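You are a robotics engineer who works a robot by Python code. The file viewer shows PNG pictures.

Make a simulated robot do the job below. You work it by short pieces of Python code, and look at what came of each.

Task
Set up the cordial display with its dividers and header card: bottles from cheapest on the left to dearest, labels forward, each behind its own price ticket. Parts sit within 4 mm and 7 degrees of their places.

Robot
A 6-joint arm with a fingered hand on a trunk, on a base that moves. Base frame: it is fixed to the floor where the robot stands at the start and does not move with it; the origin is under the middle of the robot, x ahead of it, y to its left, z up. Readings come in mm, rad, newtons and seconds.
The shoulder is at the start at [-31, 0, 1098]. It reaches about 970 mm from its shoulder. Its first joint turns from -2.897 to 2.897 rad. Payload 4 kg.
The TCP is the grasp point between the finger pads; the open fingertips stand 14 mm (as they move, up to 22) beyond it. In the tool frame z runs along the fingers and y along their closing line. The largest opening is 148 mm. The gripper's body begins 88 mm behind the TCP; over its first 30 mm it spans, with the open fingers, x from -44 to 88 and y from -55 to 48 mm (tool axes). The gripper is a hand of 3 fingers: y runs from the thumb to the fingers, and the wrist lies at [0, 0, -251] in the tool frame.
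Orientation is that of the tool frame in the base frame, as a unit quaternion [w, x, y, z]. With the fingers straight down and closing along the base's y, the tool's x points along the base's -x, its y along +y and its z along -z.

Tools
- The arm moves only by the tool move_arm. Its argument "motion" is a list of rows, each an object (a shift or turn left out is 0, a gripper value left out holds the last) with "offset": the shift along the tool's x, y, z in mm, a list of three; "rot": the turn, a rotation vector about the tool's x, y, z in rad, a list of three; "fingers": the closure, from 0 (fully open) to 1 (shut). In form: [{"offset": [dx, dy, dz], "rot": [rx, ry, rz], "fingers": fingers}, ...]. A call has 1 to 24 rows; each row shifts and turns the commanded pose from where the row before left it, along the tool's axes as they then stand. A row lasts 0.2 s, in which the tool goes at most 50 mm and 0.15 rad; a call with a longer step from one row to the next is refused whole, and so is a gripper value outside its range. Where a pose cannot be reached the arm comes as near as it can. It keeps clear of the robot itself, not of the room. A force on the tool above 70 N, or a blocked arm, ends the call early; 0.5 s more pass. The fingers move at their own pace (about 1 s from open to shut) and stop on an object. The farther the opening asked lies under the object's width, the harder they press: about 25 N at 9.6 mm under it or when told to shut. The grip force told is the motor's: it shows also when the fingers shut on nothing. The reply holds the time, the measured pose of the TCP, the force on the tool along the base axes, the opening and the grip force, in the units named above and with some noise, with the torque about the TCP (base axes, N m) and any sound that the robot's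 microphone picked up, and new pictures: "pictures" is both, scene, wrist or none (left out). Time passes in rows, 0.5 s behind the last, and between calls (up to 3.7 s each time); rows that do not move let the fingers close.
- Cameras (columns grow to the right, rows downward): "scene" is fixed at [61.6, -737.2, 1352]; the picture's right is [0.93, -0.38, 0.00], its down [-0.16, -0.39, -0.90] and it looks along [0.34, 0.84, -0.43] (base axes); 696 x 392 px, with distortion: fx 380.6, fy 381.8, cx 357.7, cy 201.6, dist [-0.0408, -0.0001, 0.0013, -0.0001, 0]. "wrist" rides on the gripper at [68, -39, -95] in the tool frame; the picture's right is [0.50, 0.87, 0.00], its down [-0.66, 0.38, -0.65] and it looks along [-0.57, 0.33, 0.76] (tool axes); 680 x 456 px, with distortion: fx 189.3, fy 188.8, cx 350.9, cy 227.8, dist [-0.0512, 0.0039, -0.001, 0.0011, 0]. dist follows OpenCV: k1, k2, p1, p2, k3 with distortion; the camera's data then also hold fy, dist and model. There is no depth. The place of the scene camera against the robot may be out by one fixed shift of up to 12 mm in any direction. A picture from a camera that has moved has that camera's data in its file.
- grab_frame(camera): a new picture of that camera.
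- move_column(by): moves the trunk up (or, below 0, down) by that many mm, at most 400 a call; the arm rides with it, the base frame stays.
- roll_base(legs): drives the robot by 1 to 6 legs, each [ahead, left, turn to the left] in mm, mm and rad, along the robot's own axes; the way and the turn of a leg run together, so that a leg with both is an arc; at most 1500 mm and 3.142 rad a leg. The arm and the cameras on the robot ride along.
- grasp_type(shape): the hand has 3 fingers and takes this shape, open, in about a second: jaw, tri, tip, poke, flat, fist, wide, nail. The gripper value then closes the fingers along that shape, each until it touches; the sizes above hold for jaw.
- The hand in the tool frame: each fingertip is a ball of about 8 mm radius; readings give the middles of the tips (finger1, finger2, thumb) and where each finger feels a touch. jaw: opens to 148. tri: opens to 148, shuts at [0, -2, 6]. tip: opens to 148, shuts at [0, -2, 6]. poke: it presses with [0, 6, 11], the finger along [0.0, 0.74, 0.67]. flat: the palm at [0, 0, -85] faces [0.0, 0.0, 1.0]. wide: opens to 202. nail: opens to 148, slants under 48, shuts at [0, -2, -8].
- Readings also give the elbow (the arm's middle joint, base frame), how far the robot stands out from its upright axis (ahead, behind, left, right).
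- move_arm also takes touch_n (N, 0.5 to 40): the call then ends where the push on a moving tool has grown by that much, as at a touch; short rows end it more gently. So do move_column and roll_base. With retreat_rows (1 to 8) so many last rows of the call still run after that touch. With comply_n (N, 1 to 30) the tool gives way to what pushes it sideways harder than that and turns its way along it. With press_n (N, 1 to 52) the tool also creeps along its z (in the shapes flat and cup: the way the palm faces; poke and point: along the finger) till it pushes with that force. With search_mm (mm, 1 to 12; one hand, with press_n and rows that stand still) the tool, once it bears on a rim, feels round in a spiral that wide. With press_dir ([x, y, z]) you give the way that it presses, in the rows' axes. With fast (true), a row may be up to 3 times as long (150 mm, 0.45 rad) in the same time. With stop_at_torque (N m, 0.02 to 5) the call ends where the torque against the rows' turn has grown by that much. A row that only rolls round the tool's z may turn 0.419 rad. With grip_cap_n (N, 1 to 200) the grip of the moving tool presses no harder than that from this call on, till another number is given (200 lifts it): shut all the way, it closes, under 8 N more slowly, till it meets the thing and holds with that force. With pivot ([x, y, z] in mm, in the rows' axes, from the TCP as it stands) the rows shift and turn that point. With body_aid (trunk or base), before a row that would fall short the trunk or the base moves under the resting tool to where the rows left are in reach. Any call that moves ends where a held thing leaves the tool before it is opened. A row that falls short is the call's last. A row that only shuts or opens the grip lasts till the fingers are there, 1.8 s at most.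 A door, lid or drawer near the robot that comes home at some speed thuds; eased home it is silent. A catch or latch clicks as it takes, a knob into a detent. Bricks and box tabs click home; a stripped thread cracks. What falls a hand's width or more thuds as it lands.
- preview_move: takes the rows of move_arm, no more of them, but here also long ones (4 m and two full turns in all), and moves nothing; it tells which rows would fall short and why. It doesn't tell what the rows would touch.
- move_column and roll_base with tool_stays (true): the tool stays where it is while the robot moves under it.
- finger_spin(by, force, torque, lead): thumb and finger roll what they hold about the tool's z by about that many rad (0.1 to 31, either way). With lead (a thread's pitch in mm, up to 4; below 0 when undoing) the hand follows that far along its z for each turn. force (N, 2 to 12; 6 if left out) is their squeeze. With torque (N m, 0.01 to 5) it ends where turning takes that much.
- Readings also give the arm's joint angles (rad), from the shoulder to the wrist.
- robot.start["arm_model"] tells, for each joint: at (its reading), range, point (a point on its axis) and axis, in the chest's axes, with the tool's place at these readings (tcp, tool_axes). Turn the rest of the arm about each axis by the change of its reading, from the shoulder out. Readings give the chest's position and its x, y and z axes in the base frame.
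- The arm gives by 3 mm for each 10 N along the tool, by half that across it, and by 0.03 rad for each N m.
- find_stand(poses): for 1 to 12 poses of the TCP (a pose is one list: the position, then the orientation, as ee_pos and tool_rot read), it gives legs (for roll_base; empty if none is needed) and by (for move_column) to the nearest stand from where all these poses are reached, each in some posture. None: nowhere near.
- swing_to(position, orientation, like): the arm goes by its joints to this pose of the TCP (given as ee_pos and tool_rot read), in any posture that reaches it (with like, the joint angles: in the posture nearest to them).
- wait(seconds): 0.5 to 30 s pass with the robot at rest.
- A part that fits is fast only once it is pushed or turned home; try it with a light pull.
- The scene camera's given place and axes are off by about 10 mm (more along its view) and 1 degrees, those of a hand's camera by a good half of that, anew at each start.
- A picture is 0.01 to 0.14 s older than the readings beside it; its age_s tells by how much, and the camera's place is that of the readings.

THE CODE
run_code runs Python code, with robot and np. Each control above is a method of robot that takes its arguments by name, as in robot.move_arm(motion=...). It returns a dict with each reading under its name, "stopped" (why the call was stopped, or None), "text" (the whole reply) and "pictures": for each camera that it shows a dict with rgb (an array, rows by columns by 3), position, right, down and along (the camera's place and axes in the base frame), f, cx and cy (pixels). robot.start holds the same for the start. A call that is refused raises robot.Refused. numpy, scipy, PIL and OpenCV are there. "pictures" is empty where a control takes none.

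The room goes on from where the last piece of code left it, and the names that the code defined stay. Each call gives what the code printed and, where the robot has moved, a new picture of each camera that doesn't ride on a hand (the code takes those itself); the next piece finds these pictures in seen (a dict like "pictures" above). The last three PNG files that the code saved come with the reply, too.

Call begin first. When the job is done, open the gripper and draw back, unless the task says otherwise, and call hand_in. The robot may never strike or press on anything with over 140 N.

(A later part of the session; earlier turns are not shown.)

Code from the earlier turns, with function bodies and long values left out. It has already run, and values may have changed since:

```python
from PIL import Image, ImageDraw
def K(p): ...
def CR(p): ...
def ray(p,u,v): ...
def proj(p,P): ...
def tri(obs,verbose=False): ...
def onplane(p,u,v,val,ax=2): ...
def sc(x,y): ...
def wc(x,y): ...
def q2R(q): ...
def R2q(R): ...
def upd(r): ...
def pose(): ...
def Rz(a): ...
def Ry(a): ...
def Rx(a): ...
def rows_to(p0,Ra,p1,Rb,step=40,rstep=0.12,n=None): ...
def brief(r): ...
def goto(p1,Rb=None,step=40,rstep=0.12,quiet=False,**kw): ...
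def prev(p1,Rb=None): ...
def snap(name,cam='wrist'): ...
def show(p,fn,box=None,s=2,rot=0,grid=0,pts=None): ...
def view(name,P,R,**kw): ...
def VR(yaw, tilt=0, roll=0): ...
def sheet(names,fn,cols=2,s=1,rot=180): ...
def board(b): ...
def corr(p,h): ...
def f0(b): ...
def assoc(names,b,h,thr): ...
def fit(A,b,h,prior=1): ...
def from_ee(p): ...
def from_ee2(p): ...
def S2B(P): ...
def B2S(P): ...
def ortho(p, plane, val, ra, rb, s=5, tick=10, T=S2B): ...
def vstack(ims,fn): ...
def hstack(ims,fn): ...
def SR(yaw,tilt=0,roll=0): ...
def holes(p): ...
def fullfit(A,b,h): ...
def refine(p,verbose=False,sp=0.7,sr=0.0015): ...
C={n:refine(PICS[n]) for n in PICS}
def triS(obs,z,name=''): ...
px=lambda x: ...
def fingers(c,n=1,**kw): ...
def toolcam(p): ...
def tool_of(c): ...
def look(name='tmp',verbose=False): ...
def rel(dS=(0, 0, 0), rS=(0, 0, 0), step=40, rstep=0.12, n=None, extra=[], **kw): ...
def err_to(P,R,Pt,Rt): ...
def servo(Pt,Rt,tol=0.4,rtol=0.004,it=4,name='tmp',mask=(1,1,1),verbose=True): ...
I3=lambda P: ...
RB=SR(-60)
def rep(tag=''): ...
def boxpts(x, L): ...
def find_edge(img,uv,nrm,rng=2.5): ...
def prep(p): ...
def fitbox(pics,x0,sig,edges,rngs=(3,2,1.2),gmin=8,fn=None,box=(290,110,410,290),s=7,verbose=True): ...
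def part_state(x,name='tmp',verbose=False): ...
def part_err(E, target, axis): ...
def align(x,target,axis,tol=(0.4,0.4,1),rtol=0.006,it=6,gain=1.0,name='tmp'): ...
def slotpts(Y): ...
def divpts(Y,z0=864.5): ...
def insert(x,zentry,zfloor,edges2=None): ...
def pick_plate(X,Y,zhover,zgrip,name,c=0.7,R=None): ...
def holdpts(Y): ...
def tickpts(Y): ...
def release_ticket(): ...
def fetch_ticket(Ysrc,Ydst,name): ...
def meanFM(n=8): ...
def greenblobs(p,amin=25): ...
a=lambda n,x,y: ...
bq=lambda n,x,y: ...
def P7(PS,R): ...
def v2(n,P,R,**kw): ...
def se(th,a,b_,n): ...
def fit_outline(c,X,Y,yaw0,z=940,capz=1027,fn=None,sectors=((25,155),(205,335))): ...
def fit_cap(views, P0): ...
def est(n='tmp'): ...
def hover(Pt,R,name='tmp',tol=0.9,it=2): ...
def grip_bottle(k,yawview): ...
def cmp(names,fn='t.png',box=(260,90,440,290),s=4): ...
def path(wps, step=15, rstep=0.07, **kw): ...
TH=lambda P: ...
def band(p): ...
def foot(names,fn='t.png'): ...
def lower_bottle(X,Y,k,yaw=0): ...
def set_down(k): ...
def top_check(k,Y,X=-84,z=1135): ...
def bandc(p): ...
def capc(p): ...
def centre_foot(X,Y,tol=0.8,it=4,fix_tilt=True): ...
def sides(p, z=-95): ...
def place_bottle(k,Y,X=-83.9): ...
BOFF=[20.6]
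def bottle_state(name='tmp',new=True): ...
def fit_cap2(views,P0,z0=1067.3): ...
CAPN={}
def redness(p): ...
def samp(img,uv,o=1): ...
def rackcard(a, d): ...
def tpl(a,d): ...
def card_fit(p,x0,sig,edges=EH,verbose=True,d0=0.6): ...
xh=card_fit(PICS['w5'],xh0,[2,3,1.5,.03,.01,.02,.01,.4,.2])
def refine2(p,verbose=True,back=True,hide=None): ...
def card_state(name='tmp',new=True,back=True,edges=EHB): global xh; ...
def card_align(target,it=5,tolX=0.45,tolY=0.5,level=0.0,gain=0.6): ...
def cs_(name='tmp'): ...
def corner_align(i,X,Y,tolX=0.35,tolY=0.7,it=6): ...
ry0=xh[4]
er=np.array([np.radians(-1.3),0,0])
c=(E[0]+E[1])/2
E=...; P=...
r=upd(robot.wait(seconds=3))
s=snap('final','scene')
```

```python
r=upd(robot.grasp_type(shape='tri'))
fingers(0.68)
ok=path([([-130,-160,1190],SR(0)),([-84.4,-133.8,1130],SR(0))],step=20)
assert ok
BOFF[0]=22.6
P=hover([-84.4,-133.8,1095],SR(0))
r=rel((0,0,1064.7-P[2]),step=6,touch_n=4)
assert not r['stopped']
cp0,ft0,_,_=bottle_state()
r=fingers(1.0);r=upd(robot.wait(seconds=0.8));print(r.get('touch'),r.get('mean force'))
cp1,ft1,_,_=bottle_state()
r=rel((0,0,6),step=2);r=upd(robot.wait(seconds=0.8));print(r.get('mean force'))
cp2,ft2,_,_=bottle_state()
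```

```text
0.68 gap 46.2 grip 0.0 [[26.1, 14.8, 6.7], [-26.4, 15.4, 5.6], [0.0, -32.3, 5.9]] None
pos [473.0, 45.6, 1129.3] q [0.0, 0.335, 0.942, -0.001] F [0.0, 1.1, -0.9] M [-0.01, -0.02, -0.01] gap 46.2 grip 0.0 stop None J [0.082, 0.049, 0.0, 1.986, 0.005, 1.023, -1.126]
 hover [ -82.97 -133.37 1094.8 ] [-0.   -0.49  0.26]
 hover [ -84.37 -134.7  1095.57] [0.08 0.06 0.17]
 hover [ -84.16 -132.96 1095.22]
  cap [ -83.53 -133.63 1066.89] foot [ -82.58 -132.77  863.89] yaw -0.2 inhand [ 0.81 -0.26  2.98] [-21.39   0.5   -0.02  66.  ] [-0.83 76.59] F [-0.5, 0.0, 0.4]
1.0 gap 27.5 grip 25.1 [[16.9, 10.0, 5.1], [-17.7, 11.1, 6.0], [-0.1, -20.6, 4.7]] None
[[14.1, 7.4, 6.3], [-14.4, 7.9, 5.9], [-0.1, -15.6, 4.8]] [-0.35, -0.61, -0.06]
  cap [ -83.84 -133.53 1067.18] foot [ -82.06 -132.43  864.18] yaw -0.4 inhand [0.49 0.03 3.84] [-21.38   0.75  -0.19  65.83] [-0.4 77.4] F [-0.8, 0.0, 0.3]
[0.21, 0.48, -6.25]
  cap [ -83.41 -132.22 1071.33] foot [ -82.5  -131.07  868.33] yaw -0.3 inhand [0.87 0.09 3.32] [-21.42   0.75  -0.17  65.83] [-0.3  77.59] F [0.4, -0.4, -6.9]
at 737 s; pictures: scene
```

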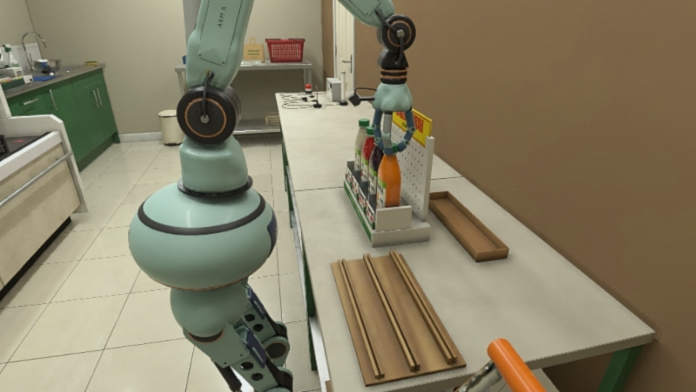

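```python
cp,ft=centre_foot(-82.0,-130.9,tol=0.8,it=2,fix_tilt=False)
r=rel((0,0,-9),step=1,touch_n=5)
cp,ft,_,_=bottle_state()
assert r['stopped'] and ft[2]<866.5
set_down('orange')
ok=path([([-84,-132,1175],SR(0))],step=15)
v2('chk2_orange',[-6,-136,1175],SR(0))
fit_outline(C['chk2_orange'],-84,-132,0,z=981,capz=1067.5)
fit_cap2([C['chk2_orange']],[-84,-132])
ok=path([([-150,-60,1190],SR(0,5)),([-190,0,1170],SR(0,20))],step=30,rstep=0.1)
fingers(0.0)
v2('y3',[-200,10,1135],SR(0,25))
show(C['y3'],'t.png',box=(215,60,485,300),s=4.5,rot=180)
ok=path([([-180,-200,1200],SR(0,10)),([-170,-330,1220],SR(0))],step=30,rstep=0.1)
r=upd(robot.wait(seconds=3));print(r['finger_gap'],r.get('touch'),r.get('mean force'))
```

```text
cap [ -83.52 -132.23 1071.43] foot [ -82.44 -130.92  868.43] yaw -0.4 inhand [0.77 0.08 3.41] [-21.43   0.75  -0.26  65.83] [-0.23 77.48] F [0.4, -0.4, -6.9]
  cap [ -82.93 -133.38 1066.73] foot [ -81.68 -132.31  863.73] yaw -0.7 inhand [1.04 0.03 3.74] [-21.3    1.08  -0.53  66.17] [-0.35 77.37] F [0.0, -0.3, 4.8]
Traceback (most recent call last):
  File "code105", line 5, in <module>
    assert r['stopped'] and ft[2]<866.5
           ^^^^^^^^^^^^^^^^^^^^^^^^^^^^
AssertionError
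at 739 s; pictures: scene
```

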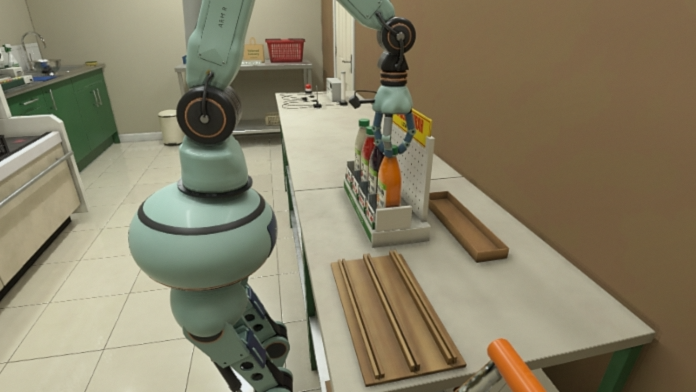

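```python
rel((0,0,7),step=2,extra=[{}])
rel((0,1.2,0),extra=[{},{}]);cp,ft,_,_=bottle_state()
for i in range(8):
    rel((0,0,-1),extra=[{}]);r=upd(robot.wait(seconds=0.5))
    if r['mean force'][2]>-5: break
cp,ft,_,_=bottle_state();print(r['mean force'])
```

```text
cap [ -82.92 -131.22 1069.19] foot [ -81.74 -131.13  866.19] yaw -0.5 inhand [0.96 0.14 3.36] [-21.3    0.42  -0.38  65.83] [-0.82 78.17] F [-0.2, -0.4, -6.3]
  cap [ -83.2  -131.29 1067.05] foot [ -81.82 -130.81  864.05] yaw -0.6 inhand [0.75 0.04 3.59] [-21.32   0.92  -0.45  65.5 ] [-0.67 78.25] F [0.1, -0.4, -4.6]
[0.15, -0.36, -3.27]
at 744 s; pictures: scene
```

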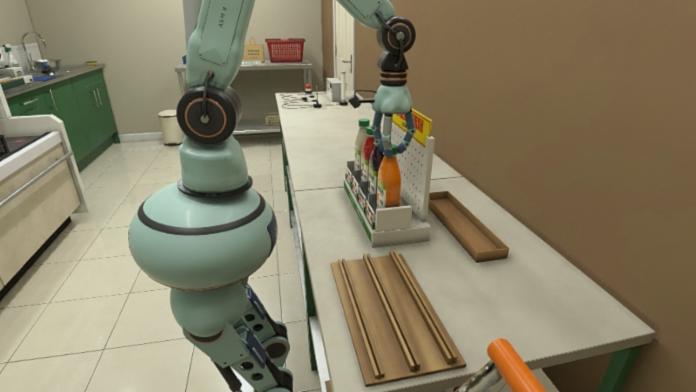

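```python
set_down('orange')
ok=path([([-84,-132,1175],SR(0))],step=15)
v2('chk2_orange',[-6,-136,1175],SR(0))
fit_outline(C['chk2_orange'],-84,-132,0,z=981,capz=1067.5)
fit_cap2([C['chk2_orange']],[-84,-132])
ok=path([([-150,-60,1190],SR(0,5)),([-190,0,1170],SR(0,20))],step=30,rstep=0.1)
fingers(0.0)
v2('y3',[-200,10,1135],SR(0,25))
show(C['y3'],'t.png',box=(215,60,485,300),s=4.5,rot=180)
ok=path([([-180,-200,1200],SR(0,10)),([-170,-330,1220],SR(0))],step=30,rstep=0.1)
r=upd(robot.wait(seconds=3));print(r['finger_gap'],r.get('touch'),r.get('mean force'))
```

```text
F [0.28, -0.49, -3.88] [-0.03, -0.01, 0.0]
 F [0.25, -0.58, -1.02] [-0.04, -0.03, 0.03]
0.68 gap 48.7 grip 0.1 [[27.2, 15.8, 5.7], [-28.1, 16.3, 5.8], [-0.1, -32.0, 5.7]] None
None [-0.01, 0.35, -0.19]
pos [471.9, 46.6, 1097.8] q [0.001, 0.332, 0.943, 0.002] F [-1.0, -0.1, -0.5] M [0.0, 0.04, -0.01] gap 48.3 grip 0.1 stop None J [0.086, 0.084, 0.0, 2.044, 0.014, 0.927, -1.141]
pos [474.9, 46.7, 1174.4] q [0.001, 0.332, 0.943, 0.002] F [0.3, -0.3, -0.1] M [0.01, 0.02, 0.01] gap 48.3 grip 0.1 stop None J [0.087, 0.003, 0.0, 1.902, 0.012, 1.15, -1.14]
chk2_orange pos [549.9, 30.0, 1176.8] q [-0.001, 0.335, 0.942, -0.001] F [0.7, -0.6, 0.6] M [0.01, -0.03, 0.02] gap 48.3 grip 0.1 stop None J [0.077, 0.204, 0.0, 1.634, 0.005, 1.222, -1.121]
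board 56 [1.28 0.57 1.41] [-0.09  0.05 -0.04] rms 0.133
outline [ -83.48 -131.     -0.44   37.06   25.68    3.52] 78 res 0.21
cap [ -83.67 -131.72 1067.3    16.38] 72 0.07
pos [392.0, 192.4, 1167.2] q [0.172, 0.328, 0.928, 0.029] F [-0.2, 0.6, 0.1] M [-0.01, 0.02, 0.01] gap 48.3 grip 0.0 stop None J [-0.489, -0.419, 0.0, 2.391, -0.286, 0.803, -0.394]
0.0 gap 147.9 grip 0.0 [[71.6, 40.2, 5.9], [-70.8, 41.2, 5.8], [-0.1, -81.9, 5.7]] None
y3 pos [381.1, 204.5, 1135.8] q [0.211, 0.329, 0.92, 0.039] F [-0.8, 0.5, 0.3] M [0.03, -0.01, -0.01] gap 147.9 grip 0.0 stop None J [-0.604, -0.429, 0.0, 2.525, -0.476, 0.668, -0.112]
board 27 [-0.15  0.22  0.5 ] [-0.    0.   -0.03] rms 0.107
clock: 759.8
ee_pos: [367.4, -33.4, 1205.2]
tool_rot: [0.069, 0.333, 0.94, 0.015]
force: [-0.6, -0.6, 0.0]
moment: [-0.02, -0.01, 0.0]
finger_gap: 147.9
grasp_force: 0.1
shape: tri
fingertips: [[71.6, 40.2, 5.9], [-70.8, 41.2, 5.8], [-0.1, -81.9, 5.7]]
joint angles: [0.475, -0.276, 0.0, 2.124, 0.119, 1.096, -1.56]
elbow: [61.9, 171.3, 1536.9]
out of reach, approached as far as the arm can: row 10 (row 10: the arm would meet the robot's body; short by 24.0 mm and 0.035 rad)
joints allow a turn about the tool's z of: [4.538, -1.396]
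trunk travel left (down, up): [-309.0, 8.0]
robot x, y, heading: [92.8, 138.3, -0.151]
stands out: [389.0, 260.0, 358.0, 260.0]
chest position: [52.3, 144.1, 1164.1]
chest axes: [[0.9846, -0.1535, -0.0833], [0.1541, 0.9881, -0.0002], [0.0824, -0.0127, 0.9965]]
147.9 None [0.03, 0.0, 0.15]
at 763 s; pictures: scene, t.png
```

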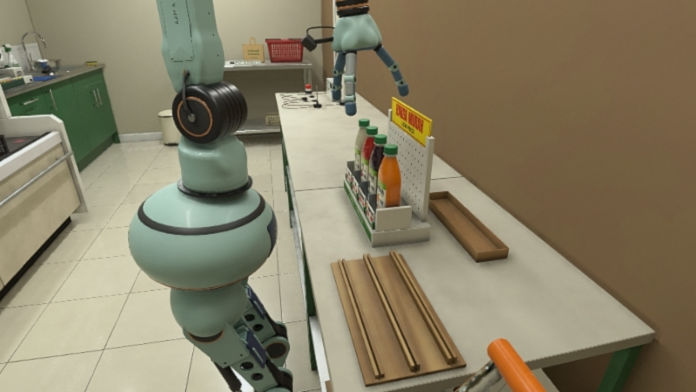

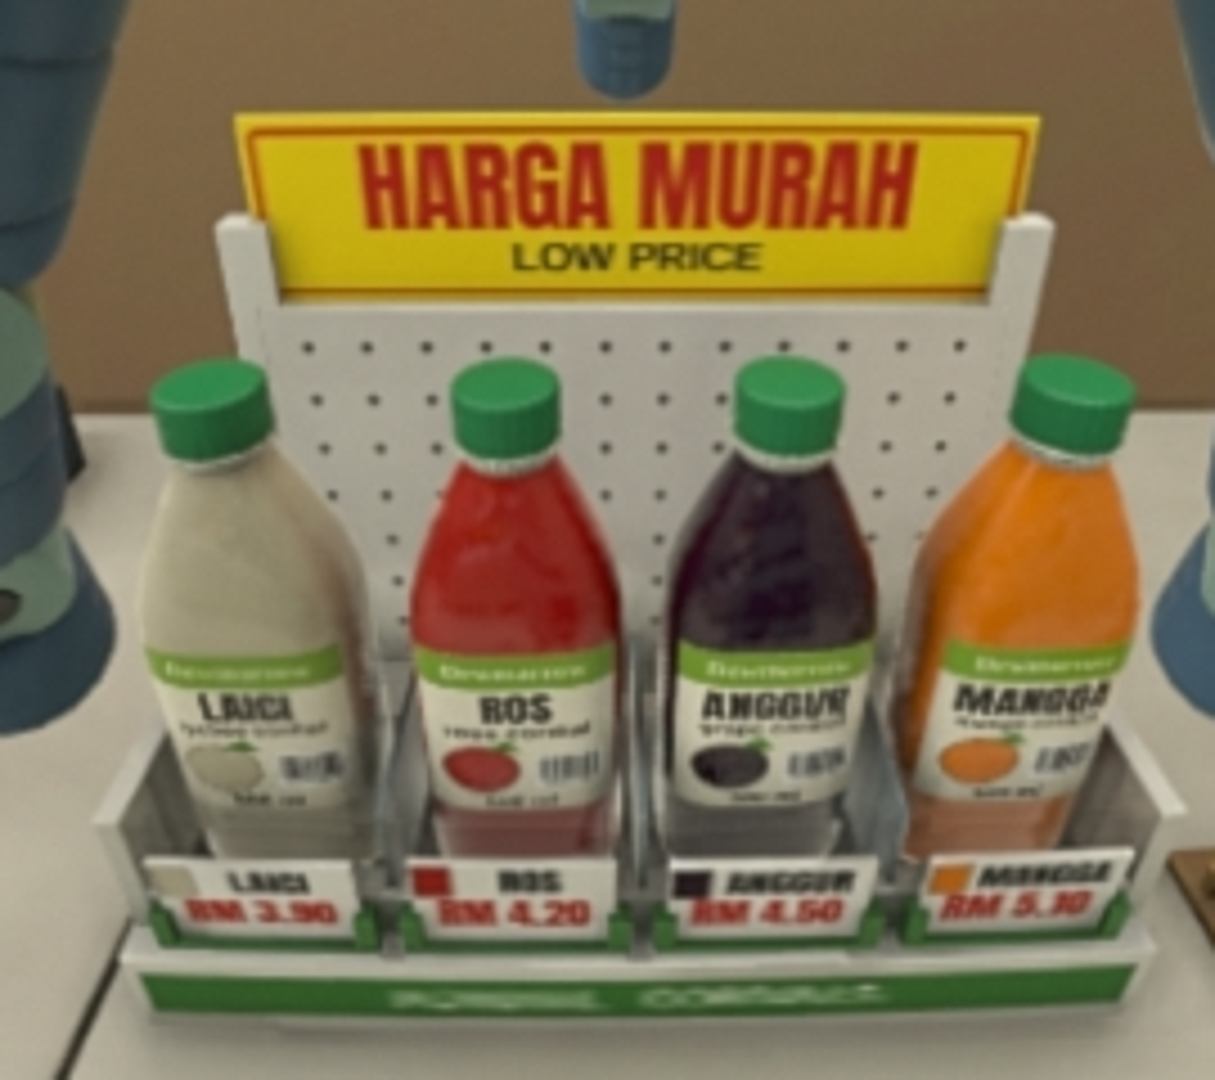

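Request:
hand_in()

```text
Handed in.
```

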